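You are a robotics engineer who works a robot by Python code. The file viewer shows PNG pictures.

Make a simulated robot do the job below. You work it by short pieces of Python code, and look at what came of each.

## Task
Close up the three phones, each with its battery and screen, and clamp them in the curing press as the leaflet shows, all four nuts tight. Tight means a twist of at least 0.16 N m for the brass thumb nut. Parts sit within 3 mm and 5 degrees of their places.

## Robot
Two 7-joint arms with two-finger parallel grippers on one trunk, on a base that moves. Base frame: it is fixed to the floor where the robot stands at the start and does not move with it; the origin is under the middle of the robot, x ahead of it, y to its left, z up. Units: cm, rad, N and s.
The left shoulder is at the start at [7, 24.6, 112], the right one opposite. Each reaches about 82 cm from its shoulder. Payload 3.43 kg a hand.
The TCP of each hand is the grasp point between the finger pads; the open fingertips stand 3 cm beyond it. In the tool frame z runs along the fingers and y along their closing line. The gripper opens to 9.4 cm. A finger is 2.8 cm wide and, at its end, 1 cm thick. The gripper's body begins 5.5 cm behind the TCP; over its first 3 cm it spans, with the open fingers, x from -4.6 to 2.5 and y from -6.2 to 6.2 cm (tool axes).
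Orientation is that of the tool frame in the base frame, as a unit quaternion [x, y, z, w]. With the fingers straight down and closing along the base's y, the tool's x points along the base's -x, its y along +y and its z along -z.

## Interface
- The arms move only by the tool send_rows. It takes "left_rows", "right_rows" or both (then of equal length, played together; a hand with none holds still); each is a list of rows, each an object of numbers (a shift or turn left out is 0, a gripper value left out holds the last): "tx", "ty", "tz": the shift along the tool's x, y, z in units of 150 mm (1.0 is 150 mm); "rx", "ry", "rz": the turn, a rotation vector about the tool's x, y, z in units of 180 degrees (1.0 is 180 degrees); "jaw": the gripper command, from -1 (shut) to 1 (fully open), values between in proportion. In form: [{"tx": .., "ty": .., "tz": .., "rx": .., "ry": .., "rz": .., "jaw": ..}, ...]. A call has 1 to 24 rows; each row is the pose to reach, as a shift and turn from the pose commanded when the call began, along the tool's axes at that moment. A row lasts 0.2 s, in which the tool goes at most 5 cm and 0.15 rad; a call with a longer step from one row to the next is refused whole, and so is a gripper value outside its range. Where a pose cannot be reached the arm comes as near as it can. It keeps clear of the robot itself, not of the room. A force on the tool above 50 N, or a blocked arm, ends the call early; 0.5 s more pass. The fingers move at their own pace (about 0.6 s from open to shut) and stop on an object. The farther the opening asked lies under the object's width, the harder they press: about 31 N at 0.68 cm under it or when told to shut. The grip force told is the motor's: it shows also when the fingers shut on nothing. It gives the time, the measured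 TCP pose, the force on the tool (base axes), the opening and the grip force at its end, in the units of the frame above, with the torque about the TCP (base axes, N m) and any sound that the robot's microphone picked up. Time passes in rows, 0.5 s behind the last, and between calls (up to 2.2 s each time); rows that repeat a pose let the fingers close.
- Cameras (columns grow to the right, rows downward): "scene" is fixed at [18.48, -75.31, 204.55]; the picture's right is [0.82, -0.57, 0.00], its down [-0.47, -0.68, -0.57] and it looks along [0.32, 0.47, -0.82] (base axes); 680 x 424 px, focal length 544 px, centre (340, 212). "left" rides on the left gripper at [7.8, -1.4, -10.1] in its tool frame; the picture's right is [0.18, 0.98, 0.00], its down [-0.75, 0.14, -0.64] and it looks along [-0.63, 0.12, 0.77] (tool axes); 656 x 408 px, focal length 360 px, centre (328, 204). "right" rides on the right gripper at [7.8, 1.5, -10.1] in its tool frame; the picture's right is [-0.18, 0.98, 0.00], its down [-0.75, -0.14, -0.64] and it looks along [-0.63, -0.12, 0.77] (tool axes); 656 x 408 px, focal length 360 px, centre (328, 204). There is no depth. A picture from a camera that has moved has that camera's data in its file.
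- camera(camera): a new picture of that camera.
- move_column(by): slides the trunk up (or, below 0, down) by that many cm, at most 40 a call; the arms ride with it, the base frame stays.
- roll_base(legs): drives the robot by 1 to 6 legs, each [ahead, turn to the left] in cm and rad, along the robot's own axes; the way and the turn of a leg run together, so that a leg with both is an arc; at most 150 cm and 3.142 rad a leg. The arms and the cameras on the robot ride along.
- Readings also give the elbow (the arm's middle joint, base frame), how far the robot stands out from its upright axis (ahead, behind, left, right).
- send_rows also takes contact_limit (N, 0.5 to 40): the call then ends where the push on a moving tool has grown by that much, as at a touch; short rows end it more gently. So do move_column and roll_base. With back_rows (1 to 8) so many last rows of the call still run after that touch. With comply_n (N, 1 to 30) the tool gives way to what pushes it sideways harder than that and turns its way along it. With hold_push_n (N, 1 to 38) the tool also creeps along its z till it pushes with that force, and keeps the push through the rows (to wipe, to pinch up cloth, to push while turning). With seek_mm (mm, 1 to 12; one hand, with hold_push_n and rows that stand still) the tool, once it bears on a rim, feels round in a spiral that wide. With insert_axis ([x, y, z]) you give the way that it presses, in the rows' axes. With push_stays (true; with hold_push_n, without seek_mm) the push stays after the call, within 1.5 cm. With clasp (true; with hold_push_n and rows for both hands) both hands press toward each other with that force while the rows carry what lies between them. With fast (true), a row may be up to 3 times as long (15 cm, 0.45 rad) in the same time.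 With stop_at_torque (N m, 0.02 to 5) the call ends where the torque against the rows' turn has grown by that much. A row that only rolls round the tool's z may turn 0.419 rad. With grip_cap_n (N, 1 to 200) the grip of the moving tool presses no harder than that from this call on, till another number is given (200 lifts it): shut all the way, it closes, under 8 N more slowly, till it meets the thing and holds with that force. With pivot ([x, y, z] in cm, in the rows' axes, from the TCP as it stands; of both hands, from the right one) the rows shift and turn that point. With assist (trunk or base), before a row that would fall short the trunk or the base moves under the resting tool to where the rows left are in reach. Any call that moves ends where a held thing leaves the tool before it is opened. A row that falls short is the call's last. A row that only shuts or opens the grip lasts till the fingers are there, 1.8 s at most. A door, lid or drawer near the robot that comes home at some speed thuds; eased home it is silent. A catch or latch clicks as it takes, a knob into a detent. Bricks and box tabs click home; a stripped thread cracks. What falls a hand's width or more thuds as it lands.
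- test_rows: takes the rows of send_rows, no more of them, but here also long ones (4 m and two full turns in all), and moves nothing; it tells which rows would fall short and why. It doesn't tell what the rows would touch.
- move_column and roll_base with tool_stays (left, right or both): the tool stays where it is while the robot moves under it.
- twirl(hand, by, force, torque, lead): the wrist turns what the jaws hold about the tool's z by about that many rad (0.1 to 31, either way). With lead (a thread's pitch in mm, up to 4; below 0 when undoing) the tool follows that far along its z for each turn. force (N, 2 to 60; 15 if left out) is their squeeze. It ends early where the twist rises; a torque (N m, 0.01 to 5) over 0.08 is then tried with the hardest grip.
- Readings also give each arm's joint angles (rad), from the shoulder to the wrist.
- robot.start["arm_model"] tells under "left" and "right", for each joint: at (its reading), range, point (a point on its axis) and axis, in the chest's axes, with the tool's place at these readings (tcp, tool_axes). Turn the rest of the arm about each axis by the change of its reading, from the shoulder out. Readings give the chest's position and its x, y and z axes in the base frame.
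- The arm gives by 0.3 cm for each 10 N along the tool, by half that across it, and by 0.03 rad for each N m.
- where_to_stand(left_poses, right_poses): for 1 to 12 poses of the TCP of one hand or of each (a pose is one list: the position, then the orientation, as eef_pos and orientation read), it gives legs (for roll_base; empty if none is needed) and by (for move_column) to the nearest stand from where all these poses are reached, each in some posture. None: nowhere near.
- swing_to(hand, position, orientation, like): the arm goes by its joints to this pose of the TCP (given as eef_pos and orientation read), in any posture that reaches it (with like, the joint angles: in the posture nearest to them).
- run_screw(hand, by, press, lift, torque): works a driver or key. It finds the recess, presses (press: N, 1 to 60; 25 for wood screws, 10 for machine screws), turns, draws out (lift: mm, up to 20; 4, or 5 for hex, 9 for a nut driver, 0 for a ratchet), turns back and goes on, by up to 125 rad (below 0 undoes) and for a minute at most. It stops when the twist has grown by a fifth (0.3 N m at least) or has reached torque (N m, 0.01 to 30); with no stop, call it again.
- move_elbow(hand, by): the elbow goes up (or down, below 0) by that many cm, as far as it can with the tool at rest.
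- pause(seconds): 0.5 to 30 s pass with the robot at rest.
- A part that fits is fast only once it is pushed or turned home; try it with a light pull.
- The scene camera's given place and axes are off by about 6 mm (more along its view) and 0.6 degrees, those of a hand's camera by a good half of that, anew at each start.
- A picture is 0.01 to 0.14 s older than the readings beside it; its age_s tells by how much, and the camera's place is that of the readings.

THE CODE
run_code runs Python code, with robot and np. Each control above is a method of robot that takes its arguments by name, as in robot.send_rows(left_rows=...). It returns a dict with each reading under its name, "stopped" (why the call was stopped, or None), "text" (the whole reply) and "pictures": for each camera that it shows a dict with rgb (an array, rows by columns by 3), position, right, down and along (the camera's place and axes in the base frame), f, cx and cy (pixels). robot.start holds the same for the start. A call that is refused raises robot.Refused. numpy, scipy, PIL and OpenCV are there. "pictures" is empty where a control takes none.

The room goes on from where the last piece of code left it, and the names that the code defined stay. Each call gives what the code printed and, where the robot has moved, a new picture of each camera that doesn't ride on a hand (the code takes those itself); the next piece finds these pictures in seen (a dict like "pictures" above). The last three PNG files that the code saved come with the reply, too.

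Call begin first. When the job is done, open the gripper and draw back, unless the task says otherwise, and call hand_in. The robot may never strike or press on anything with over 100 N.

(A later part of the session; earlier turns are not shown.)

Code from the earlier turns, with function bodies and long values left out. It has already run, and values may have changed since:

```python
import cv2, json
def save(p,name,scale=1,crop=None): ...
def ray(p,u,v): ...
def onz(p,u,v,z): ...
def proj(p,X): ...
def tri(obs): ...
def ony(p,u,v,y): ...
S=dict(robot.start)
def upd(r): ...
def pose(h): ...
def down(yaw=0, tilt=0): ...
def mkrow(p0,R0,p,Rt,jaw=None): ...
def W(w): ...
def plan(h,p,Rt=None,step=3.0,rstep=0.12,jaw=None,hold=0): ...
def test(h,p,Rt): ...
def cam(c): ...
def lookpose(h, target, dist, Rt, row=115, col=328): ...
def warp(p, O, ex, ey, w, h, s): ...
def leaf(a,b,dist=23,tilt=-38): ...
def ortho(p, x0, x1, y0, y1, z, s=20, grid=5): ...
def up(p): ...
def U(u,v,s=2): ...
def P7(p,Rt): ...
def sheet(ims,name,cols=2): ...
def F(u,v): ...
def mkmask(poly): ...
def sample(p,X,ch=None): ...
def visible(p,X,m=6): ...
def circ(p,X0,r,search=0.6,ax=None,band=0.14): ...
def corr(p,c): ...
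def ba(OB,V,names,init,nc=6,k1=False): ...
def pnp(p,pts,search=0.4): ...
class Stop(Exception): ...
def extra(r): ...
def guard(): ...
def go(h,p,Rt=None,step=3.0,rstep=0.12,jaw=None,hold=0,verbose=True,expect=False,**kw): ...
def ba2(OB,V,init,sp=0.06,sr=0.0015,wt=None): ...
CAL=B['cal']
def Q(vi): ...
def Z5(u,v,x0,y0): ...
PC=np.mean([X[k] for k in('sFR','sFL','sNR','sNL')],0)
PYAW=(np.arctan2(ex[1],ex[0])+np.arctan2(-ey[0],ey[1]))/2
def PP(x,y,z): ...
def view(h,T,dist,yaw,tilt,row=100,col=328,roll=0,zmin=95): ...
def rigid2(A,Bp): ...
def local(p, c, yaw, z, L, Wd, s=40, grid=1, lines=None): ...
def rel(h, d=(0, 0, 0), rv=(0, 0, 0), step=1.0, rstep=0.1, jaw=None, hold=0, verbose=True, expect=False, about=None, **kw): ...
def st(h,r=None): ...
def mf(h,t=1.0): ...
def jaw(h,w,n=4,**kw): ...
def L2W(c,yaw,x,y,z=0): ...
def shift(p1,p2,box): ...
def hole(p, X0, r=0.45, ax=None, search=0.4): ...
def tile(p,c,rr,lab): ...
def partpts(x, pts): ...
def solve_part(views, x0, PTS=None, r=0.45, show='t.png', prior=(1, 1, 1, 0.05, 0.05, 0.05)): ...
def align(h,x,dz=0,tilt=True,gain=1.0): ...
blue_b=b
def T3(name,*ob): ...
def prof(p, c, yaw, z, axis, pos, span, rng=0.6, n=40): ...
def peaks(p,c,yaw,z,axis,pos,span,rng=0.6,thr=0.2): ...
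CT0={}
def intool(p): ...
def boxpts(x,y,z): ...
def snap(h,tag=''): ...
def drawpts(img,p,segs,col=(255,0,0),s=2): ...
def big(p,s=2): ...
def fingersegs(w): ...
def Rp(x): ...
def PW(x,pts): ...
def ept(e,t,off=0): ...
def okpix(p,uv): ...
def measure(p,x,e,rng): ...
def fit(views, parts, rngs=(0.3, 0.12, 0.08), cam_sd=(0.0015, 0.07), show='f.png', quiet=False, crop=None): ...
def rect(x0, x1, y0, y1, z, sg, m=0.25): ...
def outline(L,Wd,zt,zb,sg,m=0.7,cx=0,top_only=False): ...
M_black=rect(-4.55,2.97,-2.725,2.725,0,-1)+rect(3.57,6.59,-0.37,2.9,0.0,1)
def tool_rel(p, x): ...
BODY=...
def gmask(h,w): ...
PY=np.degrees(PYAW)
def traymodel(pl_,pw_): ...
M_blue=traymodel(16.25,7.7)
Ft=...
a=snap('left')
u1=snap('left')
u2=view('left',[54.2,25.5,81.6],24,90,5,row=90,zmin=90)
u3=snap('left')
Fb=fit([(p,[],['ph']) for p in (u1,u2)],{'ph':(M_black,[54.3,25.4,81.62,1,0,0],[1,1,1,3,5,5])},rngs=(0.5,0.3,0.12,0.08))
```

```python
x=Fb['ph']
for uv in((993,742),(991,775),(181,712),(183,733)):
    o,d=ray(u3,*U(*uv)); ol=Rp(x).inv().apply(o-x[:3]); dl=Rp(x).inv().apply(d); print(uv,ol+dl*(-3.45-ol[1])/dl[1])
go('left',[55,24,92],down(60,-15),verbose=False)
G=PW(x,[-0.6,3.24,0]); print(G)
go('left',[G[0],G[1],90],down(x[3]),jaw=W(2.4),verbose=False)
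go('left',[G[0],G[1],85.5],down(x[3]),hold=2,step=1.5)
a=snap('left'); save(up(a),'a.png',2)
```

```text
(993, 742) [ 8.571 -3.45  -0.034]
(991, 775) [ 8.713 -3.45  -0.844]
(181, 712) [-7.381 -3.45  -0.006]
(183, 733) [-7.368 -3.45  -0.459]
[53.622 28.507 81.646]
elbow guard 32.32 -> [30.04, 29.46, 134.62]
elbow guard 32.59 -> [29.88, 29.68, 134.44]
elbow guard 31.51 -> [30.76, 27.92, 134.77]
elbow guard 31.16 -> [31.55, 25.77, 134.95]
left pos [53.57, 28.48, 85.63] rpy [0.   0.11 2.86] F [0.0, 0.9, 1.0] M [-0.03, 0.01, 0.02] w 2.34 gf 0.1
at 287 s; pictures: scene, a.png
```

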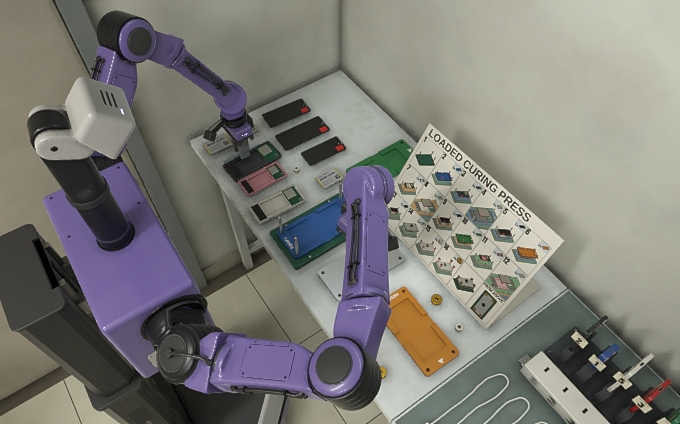

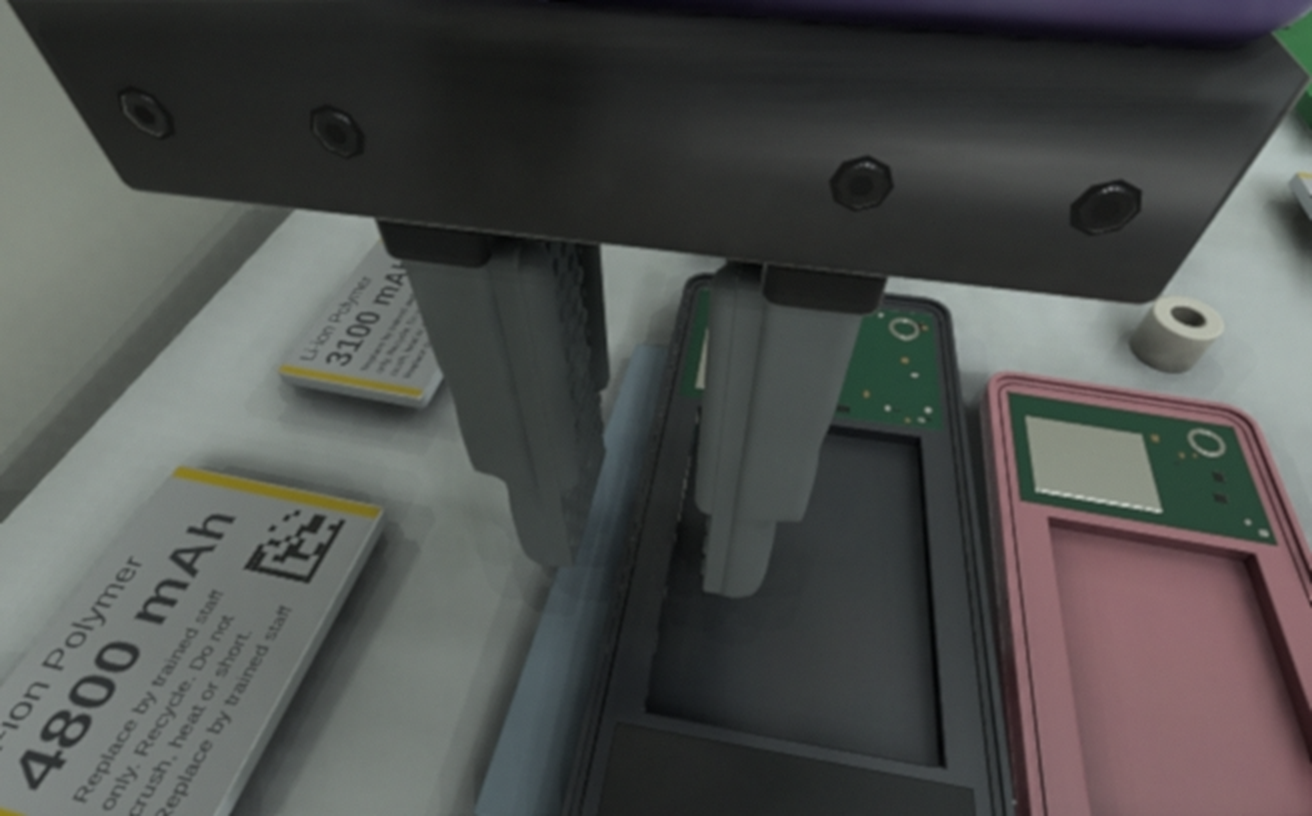

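```python
rel('left',(0,0,-0.8),step=0.4,verbose=False)
rel('left',(0,0,-1.1),step=0.06,contact_limit=2,expect=True); print(mf('left')); st('left')
a=snap('left')
F_=fit([(a,[],['ph'])],{'ph':(M_black,Fb['ph']*[1,1,1,1,0,0],[1,1,.3,3,1,1])},show=None); print(tool_rel(fit.last[2][-1],F_['ph']))
rel('left',(0,0,0.08),hold=1,verbose=False)
jaw('left',0,n=7,grip_cap_n=12)
rel('left',(0,2.5,0),rv=(0,0,-np.radians(2.7)),step=0.25,contact_limit=6,hold=1)
jaw('left',2.2,grip_cap_n=200)
rel('left',(0,0,2.5),step=0.7,verbose=False)
go('left',[54.3,27.9,87],down(0.2),jaw=W(8.8),hold=3)
a=snap('left')
Fb=fit([(a,[],['ph'])],{'ph':(M_black,[54.3,27.85,81.62,0.2,0,0],[1,1,.03,3,.1,.1])},rngs=(0.5,0.3,0.12,0.08)); print(tool_rel(fit.last[2][-1],Fb['ph']))
```

```text
['stopped in row 19 (left hand): the force on the tool changed by as much as was asked; the commanded pose now l']
left pos [53.61, 28.24, 83.75] rpy [0.   0.11 2.86] F [-0.4, -0.4, 0.2] M [-0.02, -0.01, -0.03] w 2.34 gf 0.1
[-0.41  0.32  0.54]
left pos [53.62, 28.24, 83.75] rpy [0.   0.11 2.86] F [-0.7, -0.3, 0.2] M [0.01, -0.04, 0.0] w 2.34 gf 0.0
ph [54.698 25.273 81.456  2.842  0.113  0.379] sd [0.08 0.07 0.08 0.14 0.99 0.47] n [15] rms 0.49
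circles [] cam [[0.0, 0.0, -0.01]]
(array([ 1.054, -2.992, -2.277]), array([0.038, 0.104, 2.963]), array([53.644, 28.265, 83.733]))
left pos [53.8, 28.3, 83.85] rpy [0.   0.11 2.86] F [-0.3, 1.3, 0.3] M [-0.01, -0.01, -0.01] w 1.01 gf 12.2
left pos [53.69, 30.78, 83.93] rpy [0.11 0.11 0.34] F [0.0, 0.1, 0.0] M [-0.04, 0.09, 0.01] w 1.02 gf 12.1
left pos [53.71, 30.78, 83.92] rpy [ 0.11 -0.    0.23] F [-0.2, 0.3, -0.5] M [-0.02, 0.01, -0.01] w 2.19 gf 0.0
left pos [54.25, 27.85, 86.95] rpy [0.12 0.11 0.46] F [-0.6, 0.5, 0.8] M [0.02, -0.04, 0.02] w 8.81 gf 0.1
ph [54.291 27.613 81.602 -0.23  -0.    -0.03 ] sd [0.08 0.07 0.03 0.16 0.1  0.1 ] n [17] rms 0.5
circles [] cam [[0.0, 0.07, -0.08]]
(array([-0.031, -0.368, -5.409]), array([0.207, 0.041, 0.391]), array([54.323, 27.981, 87.01 ]))
at 302 s; pictures: scene, f.png
```

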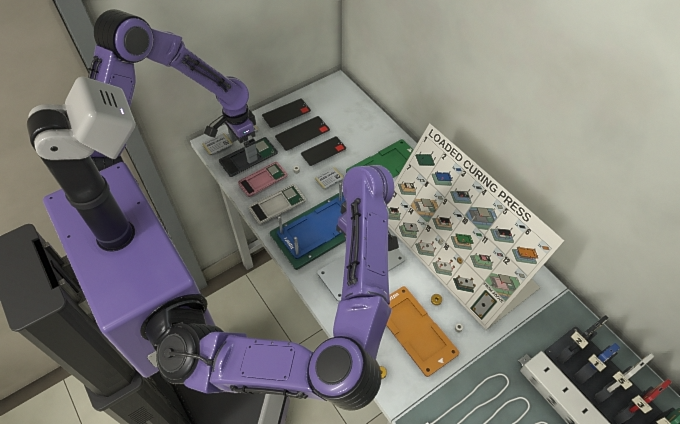

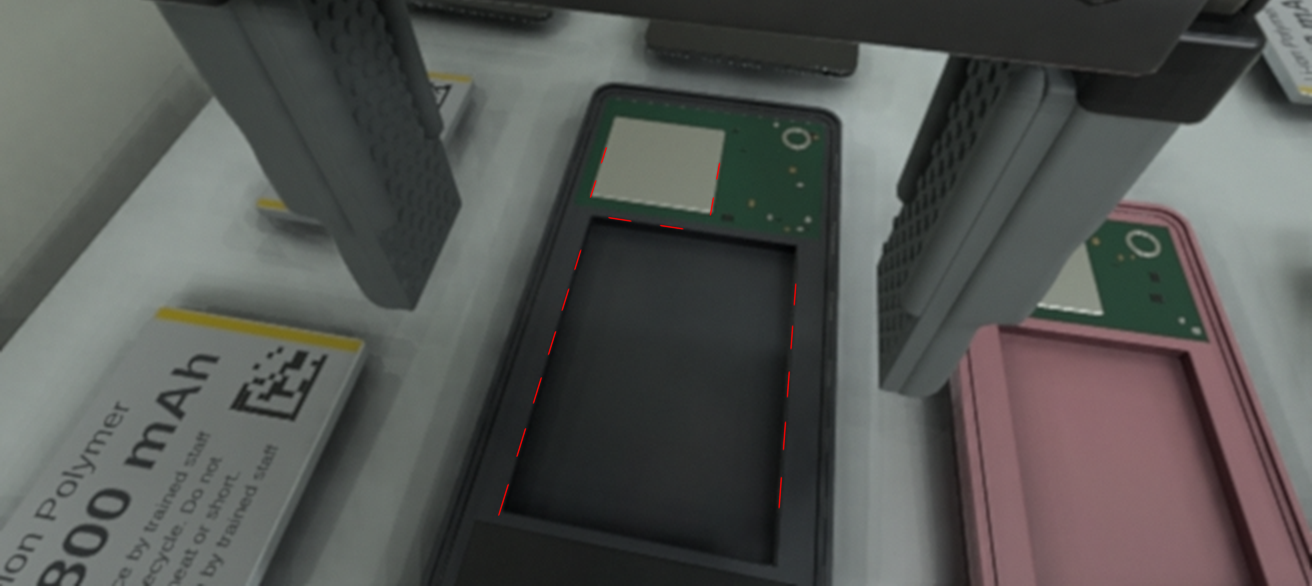

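```python
def probe(h,xy,z0,depth,yaw=None,lim=2,upz=None,pic=False):
    Rt=down(yaw) if yaw is not None else pose(h)[1]
    go(h,[xy[0],xy[1],z0],Rt,hold=2,step=1.5,verbose=False)
    r=rel(h,(0,0,-depth),step=depth/22,contact_limit=lim,expect=True,verbose=False)
    f=mf(h,0.5); z=pose(h)[0][2]; print('touch' if r['stopped'] else 'NO TOUCH',S[h+'_eef_pos'],f)
    p=snap(h) if pic else None
    rel(h,(0,0,upz or (z0-z)),step=0.7,verbose=False); return z,p
x=Fb['ph']; jaw('left',0.3)
z1,p1=probe('left',PW(x,[4.8,0,0]),85.6,1.6,0,pic=True)
z2,p2=probe('left',PW(x,[-0.8,0,0]),85.4,1.9,0,pic=True)
z3,p3=probe('left',PW(x,[-6.0,0,0]),85.6,1.6,0,pic=True)
sheet([up(p1),up(p2),up(p3)],'a.png')
for p in(p1,p2,p3):
    F_=fit([(p,[],['ph'])],{'ph':(M_black,x,[1,1,.3,3,1,1])},show=None); print(tool_rel(fit.last[2][-1],F_['ph']))
```

```text
left pos [54.27, 27.84, 86.96] rpy [0.12 0.11 0.46] F [-0.1, 0.4, -0.2] M [-0.03, -0.03, 0.02] w 0.3 gf 0.0
NO TOUCH [58.94, 27.66, 84.2] [-0.12  0.21  1.72]
['stopped in row 21 (left hand): the force on the tool changed by as much as was asked; the commanded pose now l']
touch [53.59, 27.41, 83.86] [-0.07 -0.29  0.46]
['stopped in row 20 (left hand): the force on the tool changed by as much as was asked; the commanded pose now l']
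touch [48.38, 27.58, 84.52] [-0.08 -0.15  0.83]
ph [54.291 27.683 81.555  0.068 -0.011  0.037] sd [1.   0.07 0.08 0.53 1.   0.93] n [5] rms 0.03
circles [] cam [[-0.0, 0.0, -0.0]]
(array([-4.73 , -0.089, -2.639]), array([ 0.064,  0.071, -0.133]), array([59.021, 27.773, 84.195]))
ph [54.576 27.616 81.463  0.166 -0.043 -0.125] sd [0.08 0.07 0.09 0.27 1.   0.92] n [9] rms 0.37
circles [] cam [[0.0, 0.0, -0.01]]
(array([ 0.974, -0.006, -2.207]), array([ 0.166,  0.158, -0.056]), array([53.602, 27.622, 83.67 ]))
ph [54.291 27.548 81.602 -0.02  -0.    -0.027] sd [1.   0.08 0.3  0.38 1.   1.  ] n [5] rms 0.76
circles [] cam [[0.0, 0.0, 0.0]]
(array([ 5.928, -0.071, -2.753]), array([ 0.054,  0.118, -0.154]), array([48.363, 27.619, 84.355]))
at 325 s; pictures: scene, a.png
```

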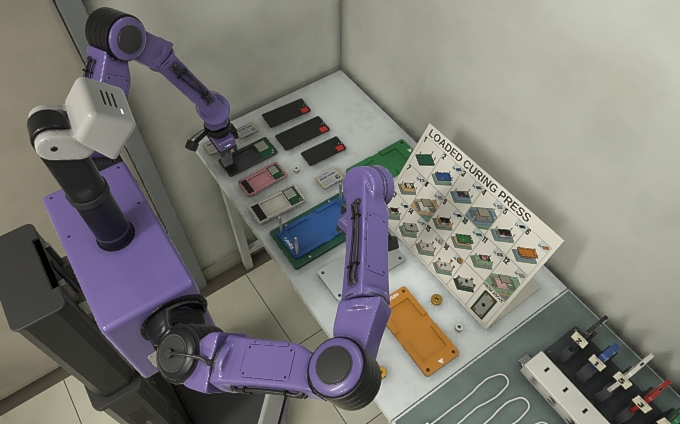

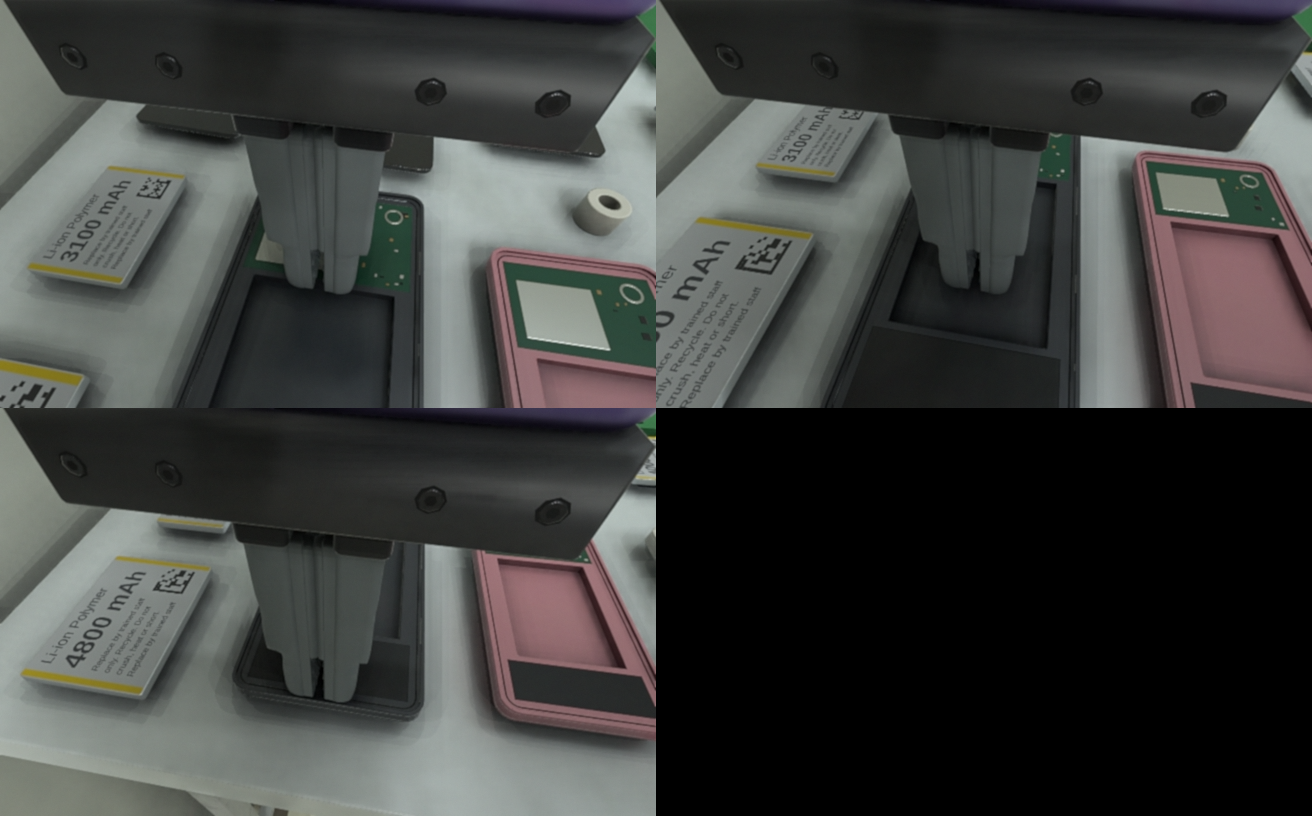

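```python
def scaled(M,s): return [(e[0],e[1]*s,e[2]*s,e[3]*s)+tuple(e[4:]) for e in M]
M_black=scaled(M_black,1.014)
rel('left',(0,0,1.5),verbose=False)
go('left',[54.3,27.65,87],down(0),jaw=W(8.8),hold=3)
a=snap('left')
Fb=fit([(a,[],['ph'])],{'ph':(M_black,[54.5,27.65,81.3,0,0,0],[1,1,.05,3,.1,.1])},rngs=(0.4,0.12,0.08),show=None); d,e,tc=tool_rel(fit.last[2][-1],Fb['ph']); print(d,e,tc)
rel('left',(d[0],d[1],0),hold=1,verbose=False)
rel('left',(0,0,83.87-tc[2]),step=0.3,contact_limit=3,hold=1)
a=snap('left')
F_=fit([(a,[],['ph'])],{'ph':(M_black,Fb['ph'],[1,1,.3,3,.1,.1])},show=None); print(tool_rel(fit.last[2][-1],F_['ph']))
save(up(a),'a.png',2)
```

```text
left pos [54.45, 27.6, 86.94] rpy [-0.11 -0.11 -0.11] F [-0.3, 0.5, 1.3] M [-0.01, -0.01, 0.0] w 8.77 gf 0.0
ph [54.835 27.581 81.32  -0.362  0.001 -0.056] sd [0.07 0.07 0.04 0.14 0.1  0.1 ] n [26] rms 0.39
circles [] cam [[0.0, -0.03, 0.03]]
[ 0.536 -0.073 -5.604] [-0.202 -0.051 -0.075] [54.299 27.655 86.923]
left pos [54.95, 27.82, 84.07] rpy [-0.11 -0.11 -0.11] F [0.0, -0.1, 0.4] M [0.0, -0.03, -0.01] w 8.77 gf 0.1
ph [54.937 27.503 81.291 -0.285  0.025 -0.084] sd [0.07 0.07 0.07 0.12 0.1  0.09] n [28] rms 0.27
circles [] cam [[0.0, 0.0, -0.0]]
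(array([ 0.033, -0.115, -2.502]), array([-0.245, -0.122, -0.142]), array([54.905, 27.618, 83.792]))
at 331 s; pictures: scene, a.png
```

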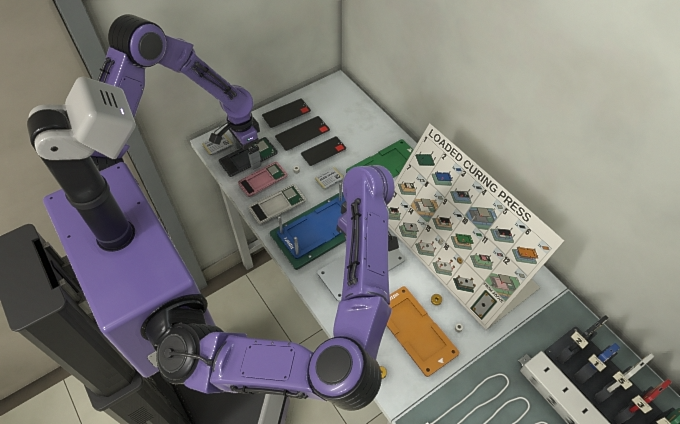

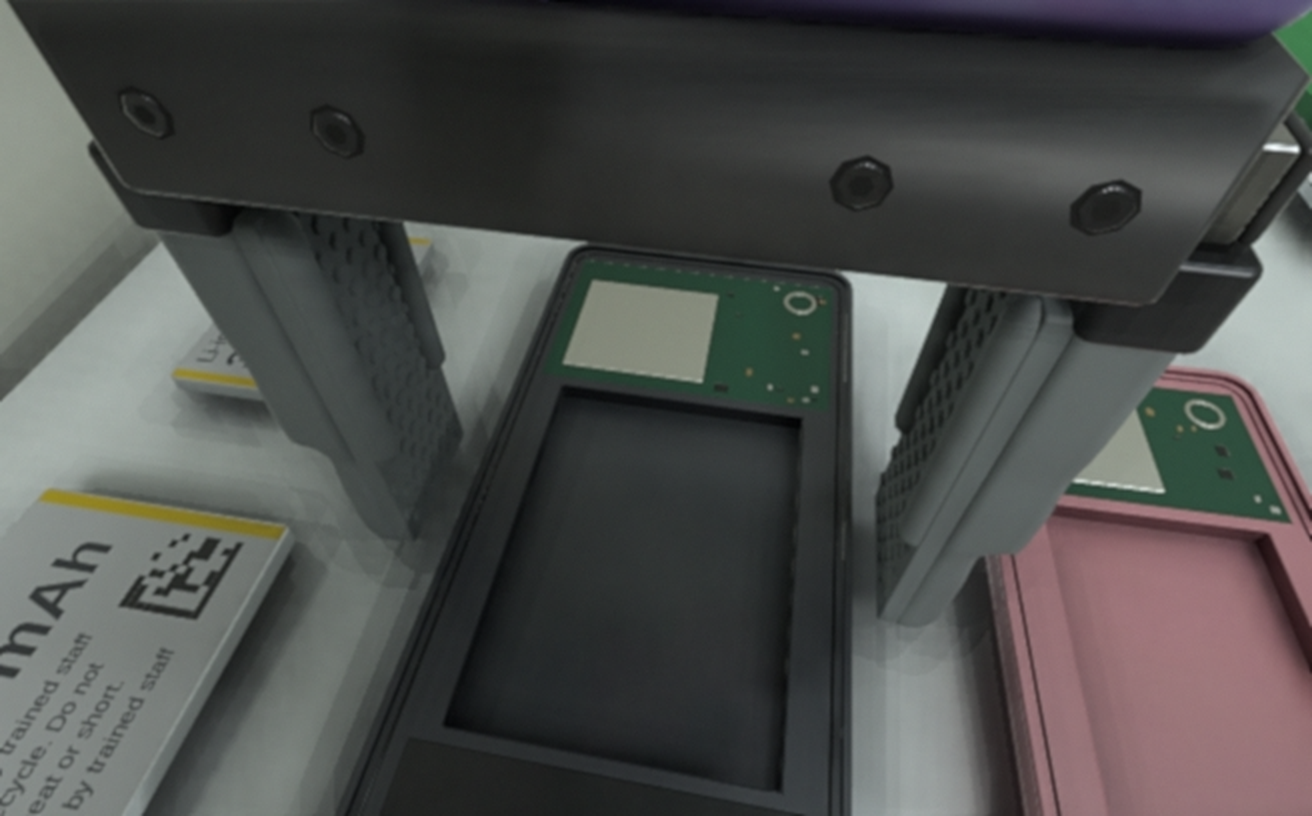

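```python
rel('left',(0,-0.1,0),hold=1,verbose=False)
jaw('left',0,n=8,grip_cap_n=22)
def inhand(h,M,x0,sd=(1,1,.5,3,1,1),show=None,rngs=(0.3,0.12,0.08)):
    # part pose relative to TCP in a level frame that has the tool's yaw removed (x ahead of camera side, y left, z up)
    p=snap(h); q=intool(p); Rd=down(0)
    q=dict(q); q['position']=Rd.apply(q['position']); 
    for k in('right','down','along'): q[k]=Rd.apply(q[k])
    F_=fit([(q,[],['p'])],{'p':(M,x0,sd)},cam_sd=(1e-5,1e-4),show=show,quiet=True,rngs=rngs)
    ob,e,_=fit.last; print('in hand',np.round(F_['p'],3),'n',len(ob),'rms',np.round(np.sqrt(np.mean(e**2)),2)); return F_['p']
h0=inhand('left',M_black,[0,0,-2.5,0,0,0])
rel('left',(0,0,0.6),step=0.2,hold=1); print(mf('left'))
h1=inhand('left',M_black,h0)
print(mf('left',8)); h2=inhand('left',M_black,h0)
```

```text
left pos [54.97, 27.48, 83.93] rpy [-0.11 -0.11 -0.11] F [-0.4, 0.5, -0.5] M [0.02, 0.0, -0.01] w 7.57 gf 18.9
in hand [ 0.013  0.025 -2.482 -0.1    0.775 -0.08 ] n 26 rms 0.47
left pos [54.99, 27.72, 84.58] rpy [-0.11 -0.11 -0.11] F [-0.1, 0.4, -0.9] M [-0.04, -0.04, 0.02] w 7.57 gf 18.6
[ 0.03  0.13 -0.68]
in hand [ 0.063  0.079 -2.608 -0.389  0.348 -1.026] n 27 rms 0.58
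[ 0.03  0.06 -0.87]
in hand [ 0.014  0.025 -2.486 -0.1    0.93  -0.081] n 26 rms 0.46
at 344 s; pictures: scene
```

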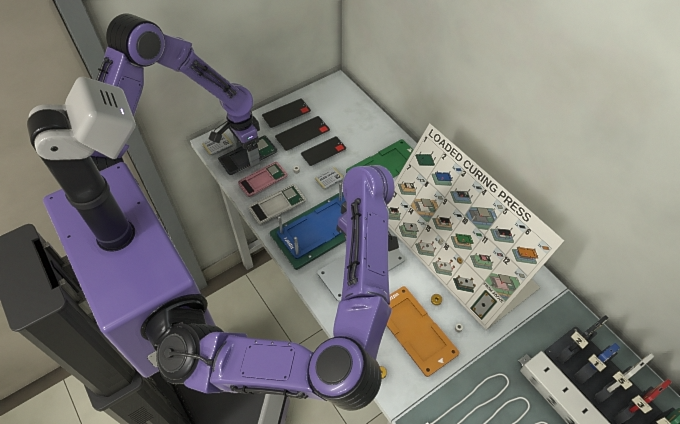

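```python
rel('left',(0,0,2),step=0.4,verbose=False)
inhand('left',M_black,h0)
go('left',[55.5,12,87.5],down(PY),step=1.2,verbose=False)
go('left',[57,9,96.5],down(PY),step=1.2,verbose=False)
go('left',[PC[0],PC[1],96.5],down(PY),step=1.2,hold=2)
inhand('left',M_black,h0)
rel('left',(0,0,-9.3),step=0.5,contact_limit=3,hold=1)
a=snap('left'); save(up(a),'a.png',2)
```

```text
in hand [ 0.015  0.025 -2.487 -0.1    0.905 -0.092] n 26 rms 0.47
left pos [58.33, -5.79, 96.52] rpy [-0.11  0.23  0.46] F [0.0, 0.1, -1.2] M [0.0, 0.02, 0.01] w 7.57 gf 18.3
in hand [ 0.006  0.027 -2.483 -0.107  0.643 -0.124] n 28 rms 0.36
left pos [58.43, -5.85, 87.31] rpy [-0.23  0.23  0.23] F [0.0, -0.7, -0.8] M [0.01, 0.02, -0.01] w 7.57 gf 18.4
at 358 s; pictures: scene, a.png
```

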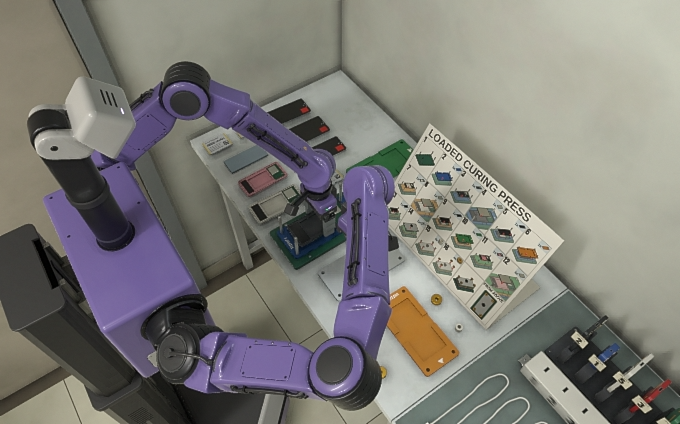

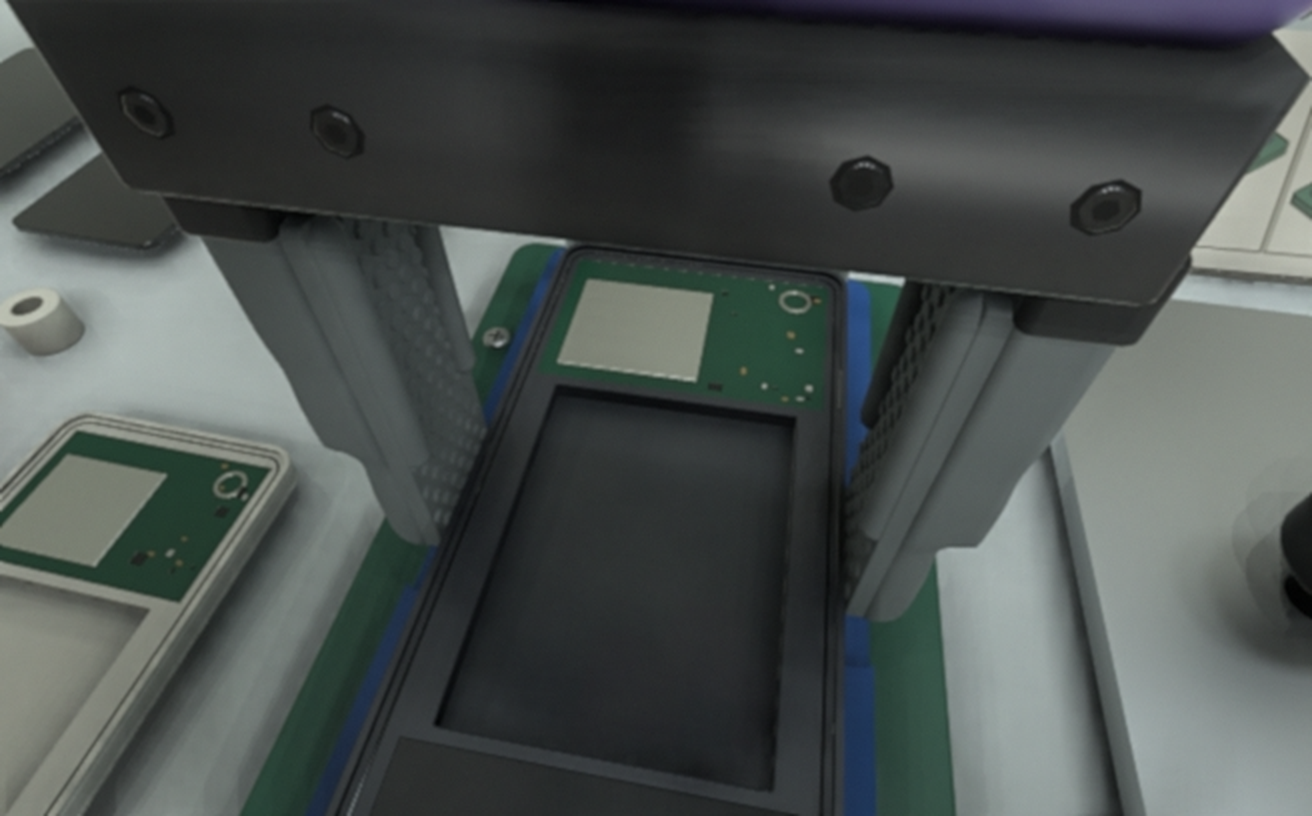

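```python
go('right',[58.5,-26,100],down(100,-8),step=2,verbose=False)
go('right',[58.5,-20,98],down(100,-8),step=1.5,hold=3)
rel('left',(0.1,0.1,-1.3),step=0.3,contact_limit=3,hold=1)
b=snap('right'); a=snap('left'); save(up(b),'b.png',2)
TRAYP=Ft['tr']
FX=['sNR','sFR','sNL','sFL','gR','gL','hNL','hFL']
Fp=fit([(b,['sNR','sFR','gR','gL'],['ph','tr']),(a,['sFL'],['ph'])],{'ph':(M_black,[PC[0],PC[1],83.5,PY,0,0],[1,1,.3,3,.3,.3]),'tr':(M_blue,TRAYP,[.02,.02,.02,.1,.01,.01])})
```

```text
right pos [58.49, -19.71, 97.97] rpy [  0.02  -8.06 100.17] F [0.6, -0.2, 0.1] M [0.04, 0.01, -0.04] w 0.0 gf 22.8
left pos [58.62, -5.66, 86.02] rpy [-0.23  0.23  0.23] F [0.5, -0.1, -1.1] M [0.04, 0.02, 0.01] w 7.57 gf 18.2
ph [58.664 -5.763 83.387  0.186  0.121  0.043] sd [0.03 0.03 0.04 0.12 0.26 0.17] n [1, 26] rms 0.49
tr [58.599 -5.736 82.627  0.185 -0.     0.   ] sd [0.01 0.02 0.02 0.09 0.01 0.01] n [23, 0] rms 0.27
circles [('sNR', 0.23), ('sFR', 0.21), ('gR', 0.09), ('gL', 0.01), ('sFL', 0.15)] cam [[0.01, -0.0, 0.01], [-0.07, -0.07, 0.09]]
at 363 s; pictures: scene, b.png, f.png
```

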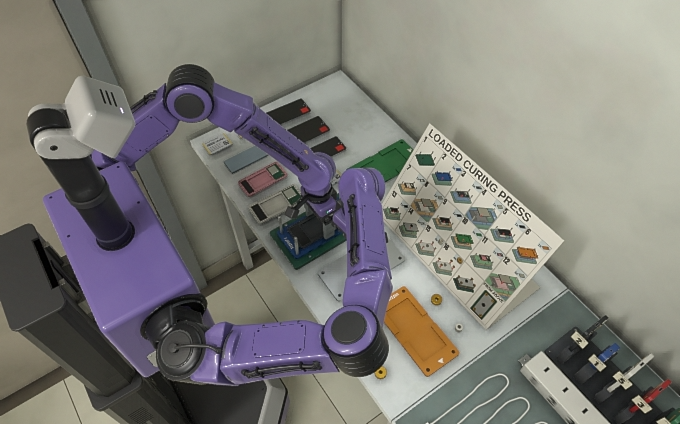

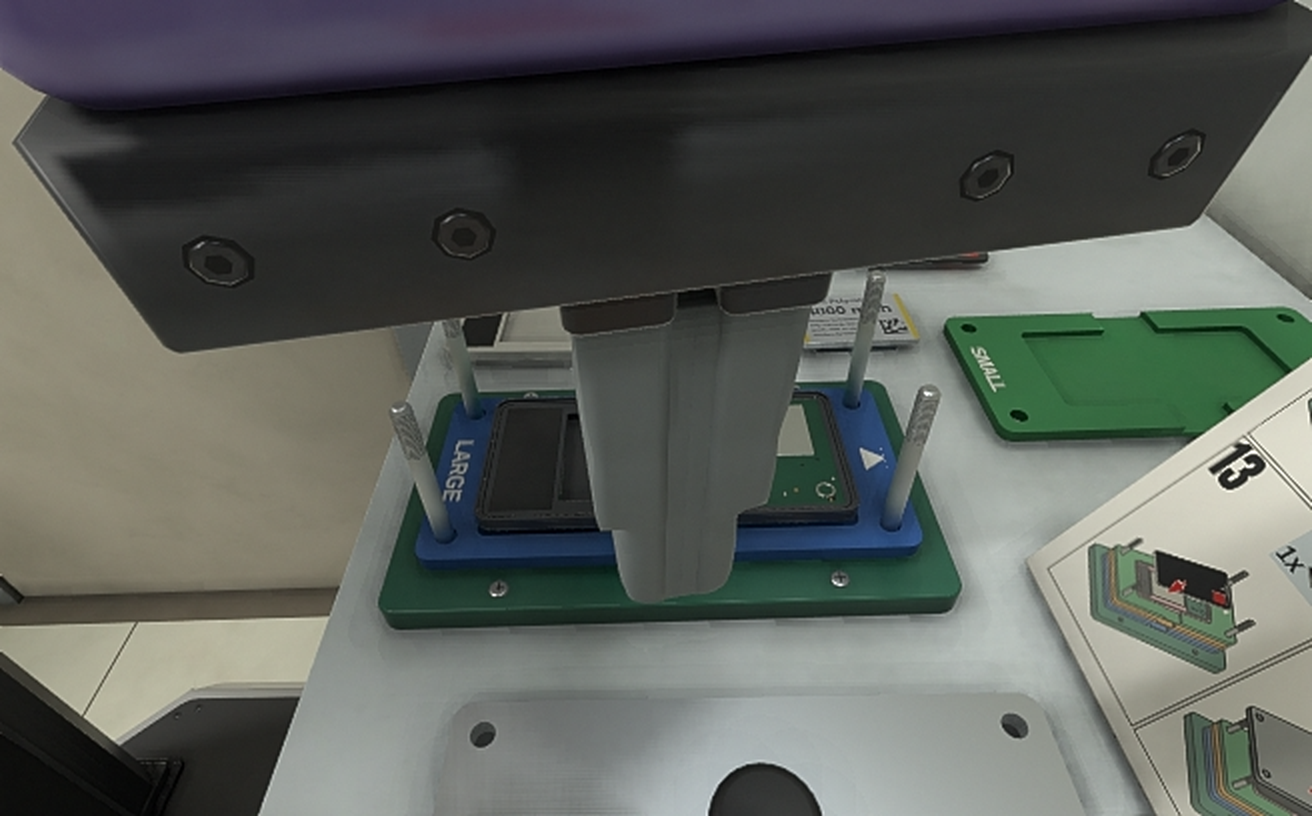

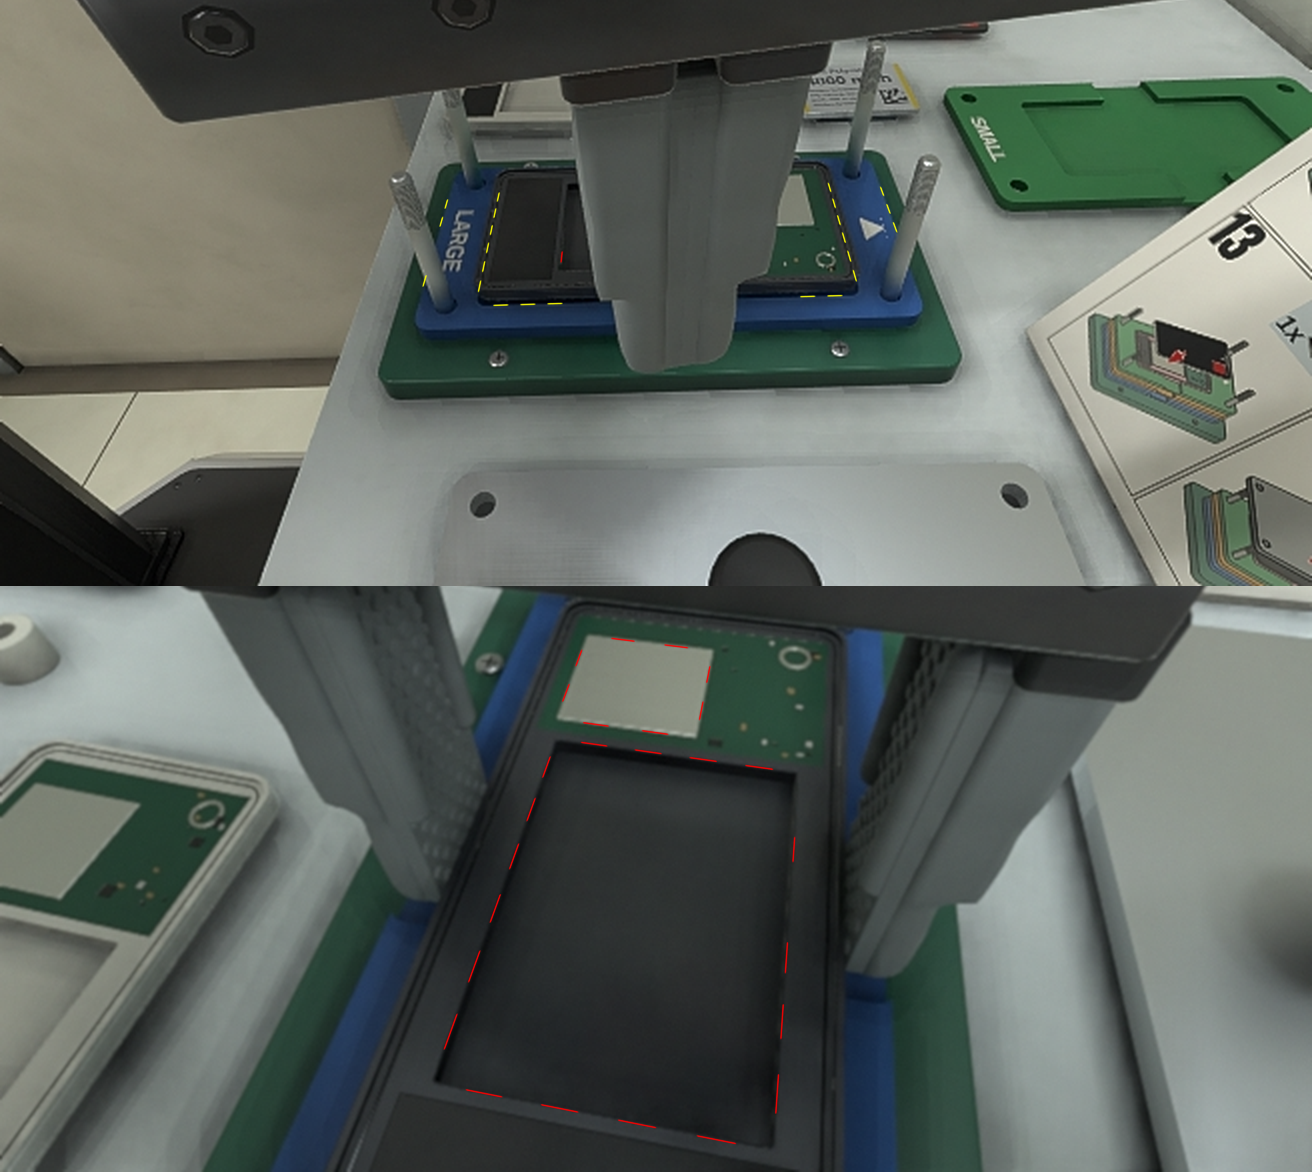

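```python
rel('left',(-0.06,0.03,0),hold=2,verbose=False)
def fitph(z,M=None,MT=None):
    b=snap('right'); a=snap('left')
    return fit([(b,['sNR','sFR','gR','gL','hNL','hFL'],['ph']),(a,['sFL'],['ph'])],{'ph':(M,[PC[0],PC[1],z,PY,0,0],[1,1,.3,3,.3,.3])})['ph']
Mb2=M_black+outline(16.12,7.6,0.17,-0.55,-1,top_only=True)
fitph(83.4,Mb2)
r=rel('left',(0,0,-0.9),step=0.05,contact_limit=2.5,expect=True); print(mf('left'),S['left_moment'])
x=fitph(82.9,Mb2)
```

```text
ph [58.512 -5.705 83.418  0.237  0.2    0.204] sd [0.02 0.02 0.03 0.1  0.25 0.16] n [12, 33] rms 0.54
circles [('sNR', 0.12), ('sFR', 0.22), ('gR', 0.12), ('gL', 0.09), ('hNL', 0.05), ('hFL', 0.03), ('sFL', 0.16)] cam [[-0.02, 0.01, -0.03], [-0.07, -0.11, 0.07]]
['stopped in row 14 (left hand): the force on the tool changed by as much as was asked; the commanded pose now l']
left pos [58.51, -5.65, 85.57] rpy [-0.23  0.23  0.23] F [-0.7, 0.7, -1.8] M [0.0, -0.04, 0.0] w 7.57 gf 18.5
[ 0.1   0.58 -0.66] [0.04, 0.05, 0.0]
ph [58.561 -5.73  82.946  0.274  0.2    0.007] sd [0.02 0.02 0.03 0.11 0.25 0.16] n [10, 33] rms 0.51
circles [('sNR', 0.14), ('sFR', 0.22), ('gR', 0.11), ('gL', 0.03), ('hNL', 0.05), ('hFL', 0.07), ('sFL', 0.22)] cam [[0.0, 0.01, -0.01], [0.01, -0.06, 0.12]]
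at 368 s; pictures: scene, f.png
```

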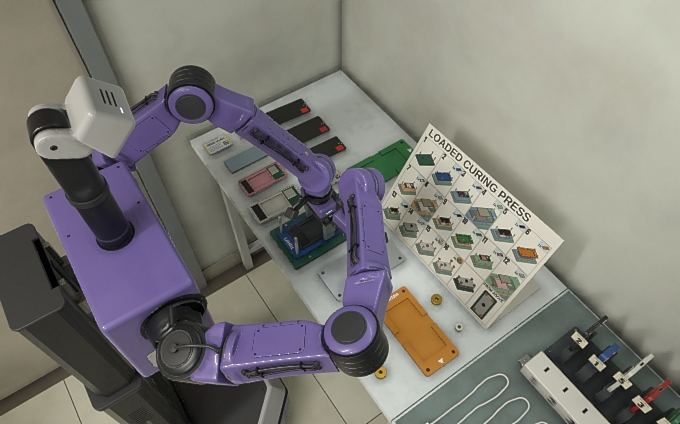

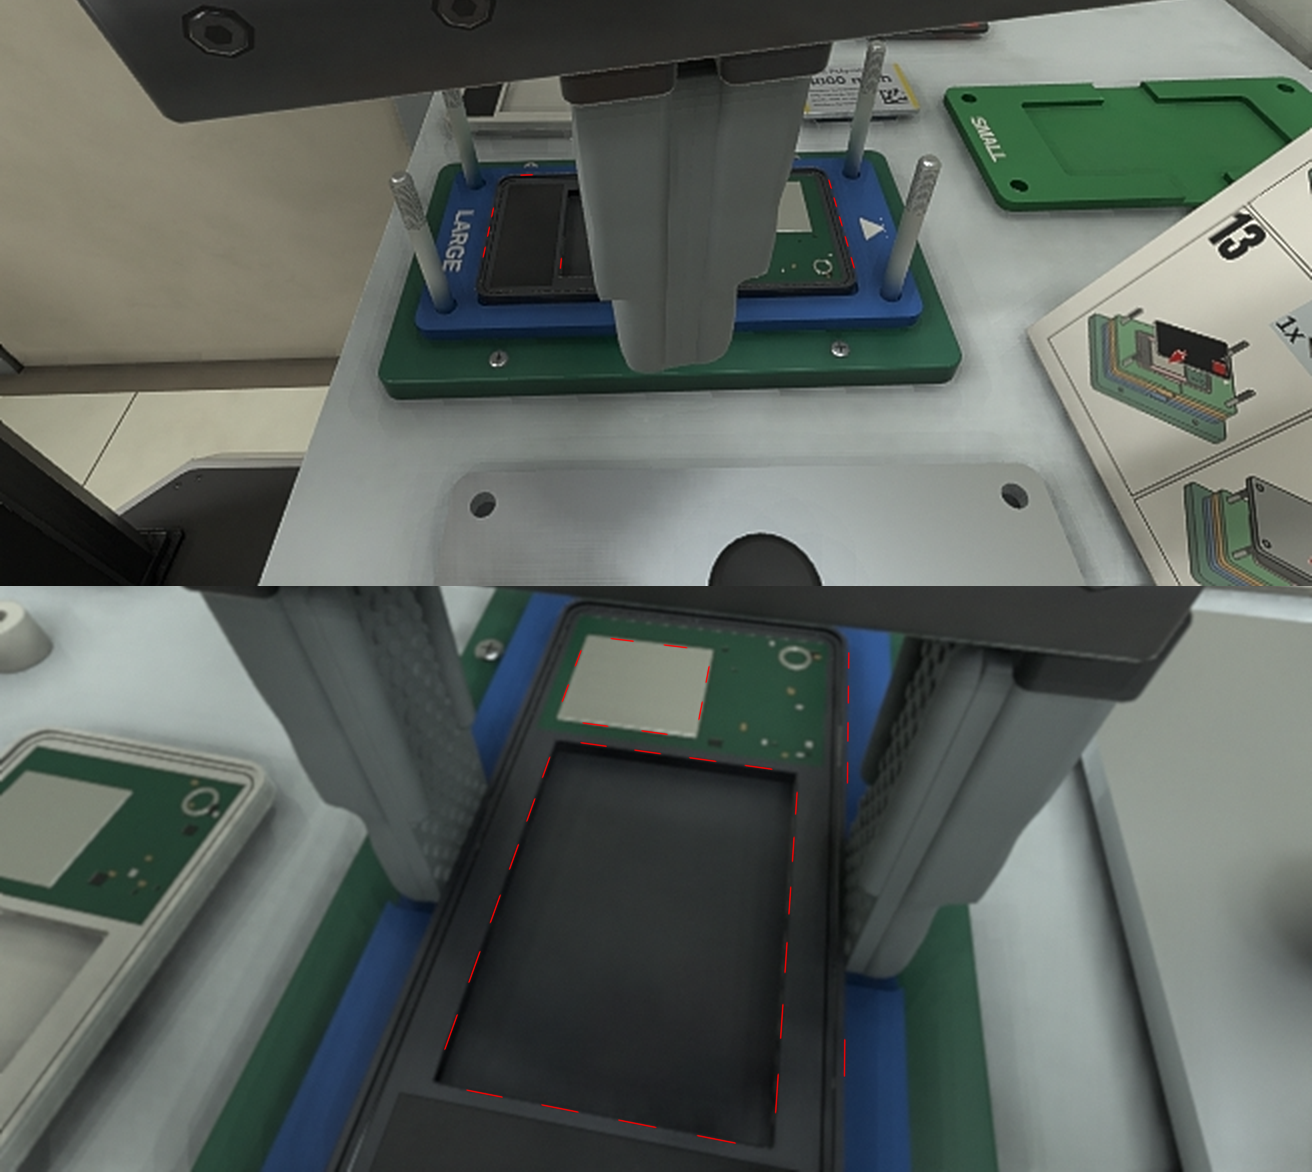

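```python
r=rel('left',(0,0,-0.2),step=0.05,hold=2); print(mf('left'),S['left_moment'])
x=fitph(82.9,Mb2)
jaw('left',8.6,grip_cap_n=200)
print(mf('left'))
x=fitph(82.9,Mb2)
rel('left',(0,0,3),step=0.7)
x=fitph(82.9,Mb2)
```

```text
left pos [58.61, -5.63, 85.3] rpy [-0.23  0.23  0.23] F [-1.1, -0.2, -1.2] M [0.01, 0.0, 0.0] w 7.57 gf 18.5
[-0.19  0.04 -1.01] [0.03, 0.02, 0.01]
ph [58.582 -5.761 82.73   0.322  0.152 -0.004] sd [0.02 0.02 0.03 0.11 0.25 0.15] n [12, 32] rms 0.44
circles [('sNR', 0.11), ('sFR', 0.26), ('gR', 0.1), ('gL', 0.03), ('hNL', 0.02), ('hFL', 0.08), ('sFL', 0.28)] cam [[0.0, 0.01, -0.01], [0.07, -0.09, 0.05]]
left pos [58.63, -5.64, 85.28] rpy [-0.23  0.23  0.23] F [-1.0, 0.4, 0.3] M [-0.02, -0.02, -0.03] w 8.59 gf 0.0
[0.   0.21 0.09]
ph [58.556 -5.759 82.714  0.228  0.082 -0.157] sd [0.02 0.02 0.03 0.1  0.24 0.15] n [12, 39] rms 0.55
circles [('sNR', 0.11), ('sFR', 0.18), ('gR', 0.1), ('gL', 0.03), ('hNL', 0.07), ('hFL', 0.11), ('sFL', 0.63)] cam [[0.01, 0.01, -0.01], [0.07, -0.06, 0.0]]
left pos [58.64, -5.6, 88.42] rpy [-0.23  0.23  0.23] F [-0.9, 0.1, 0.2] M [-0.03, 0.0, 0.01] w 8.59 gf 0.0
ph [58.59  -5.721 82.69   0.034 -0.028  0.344] sd [0.02 0.02 0.03 0.11 0.24 0.16] n [11, 40] rms 0.57
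circles [('sNR', 0.2), ('sFR', 0.17), ('gR', 0.11), ('gL', 0.04), ('hNL', 0.07), ('hFL', 0.12), ('sFL', 0.79)] cam [[0.01, 0.0, -0.01], [-0.05, -0.05, -0.04]]
at 374 s; pictures: scene, f.png
```

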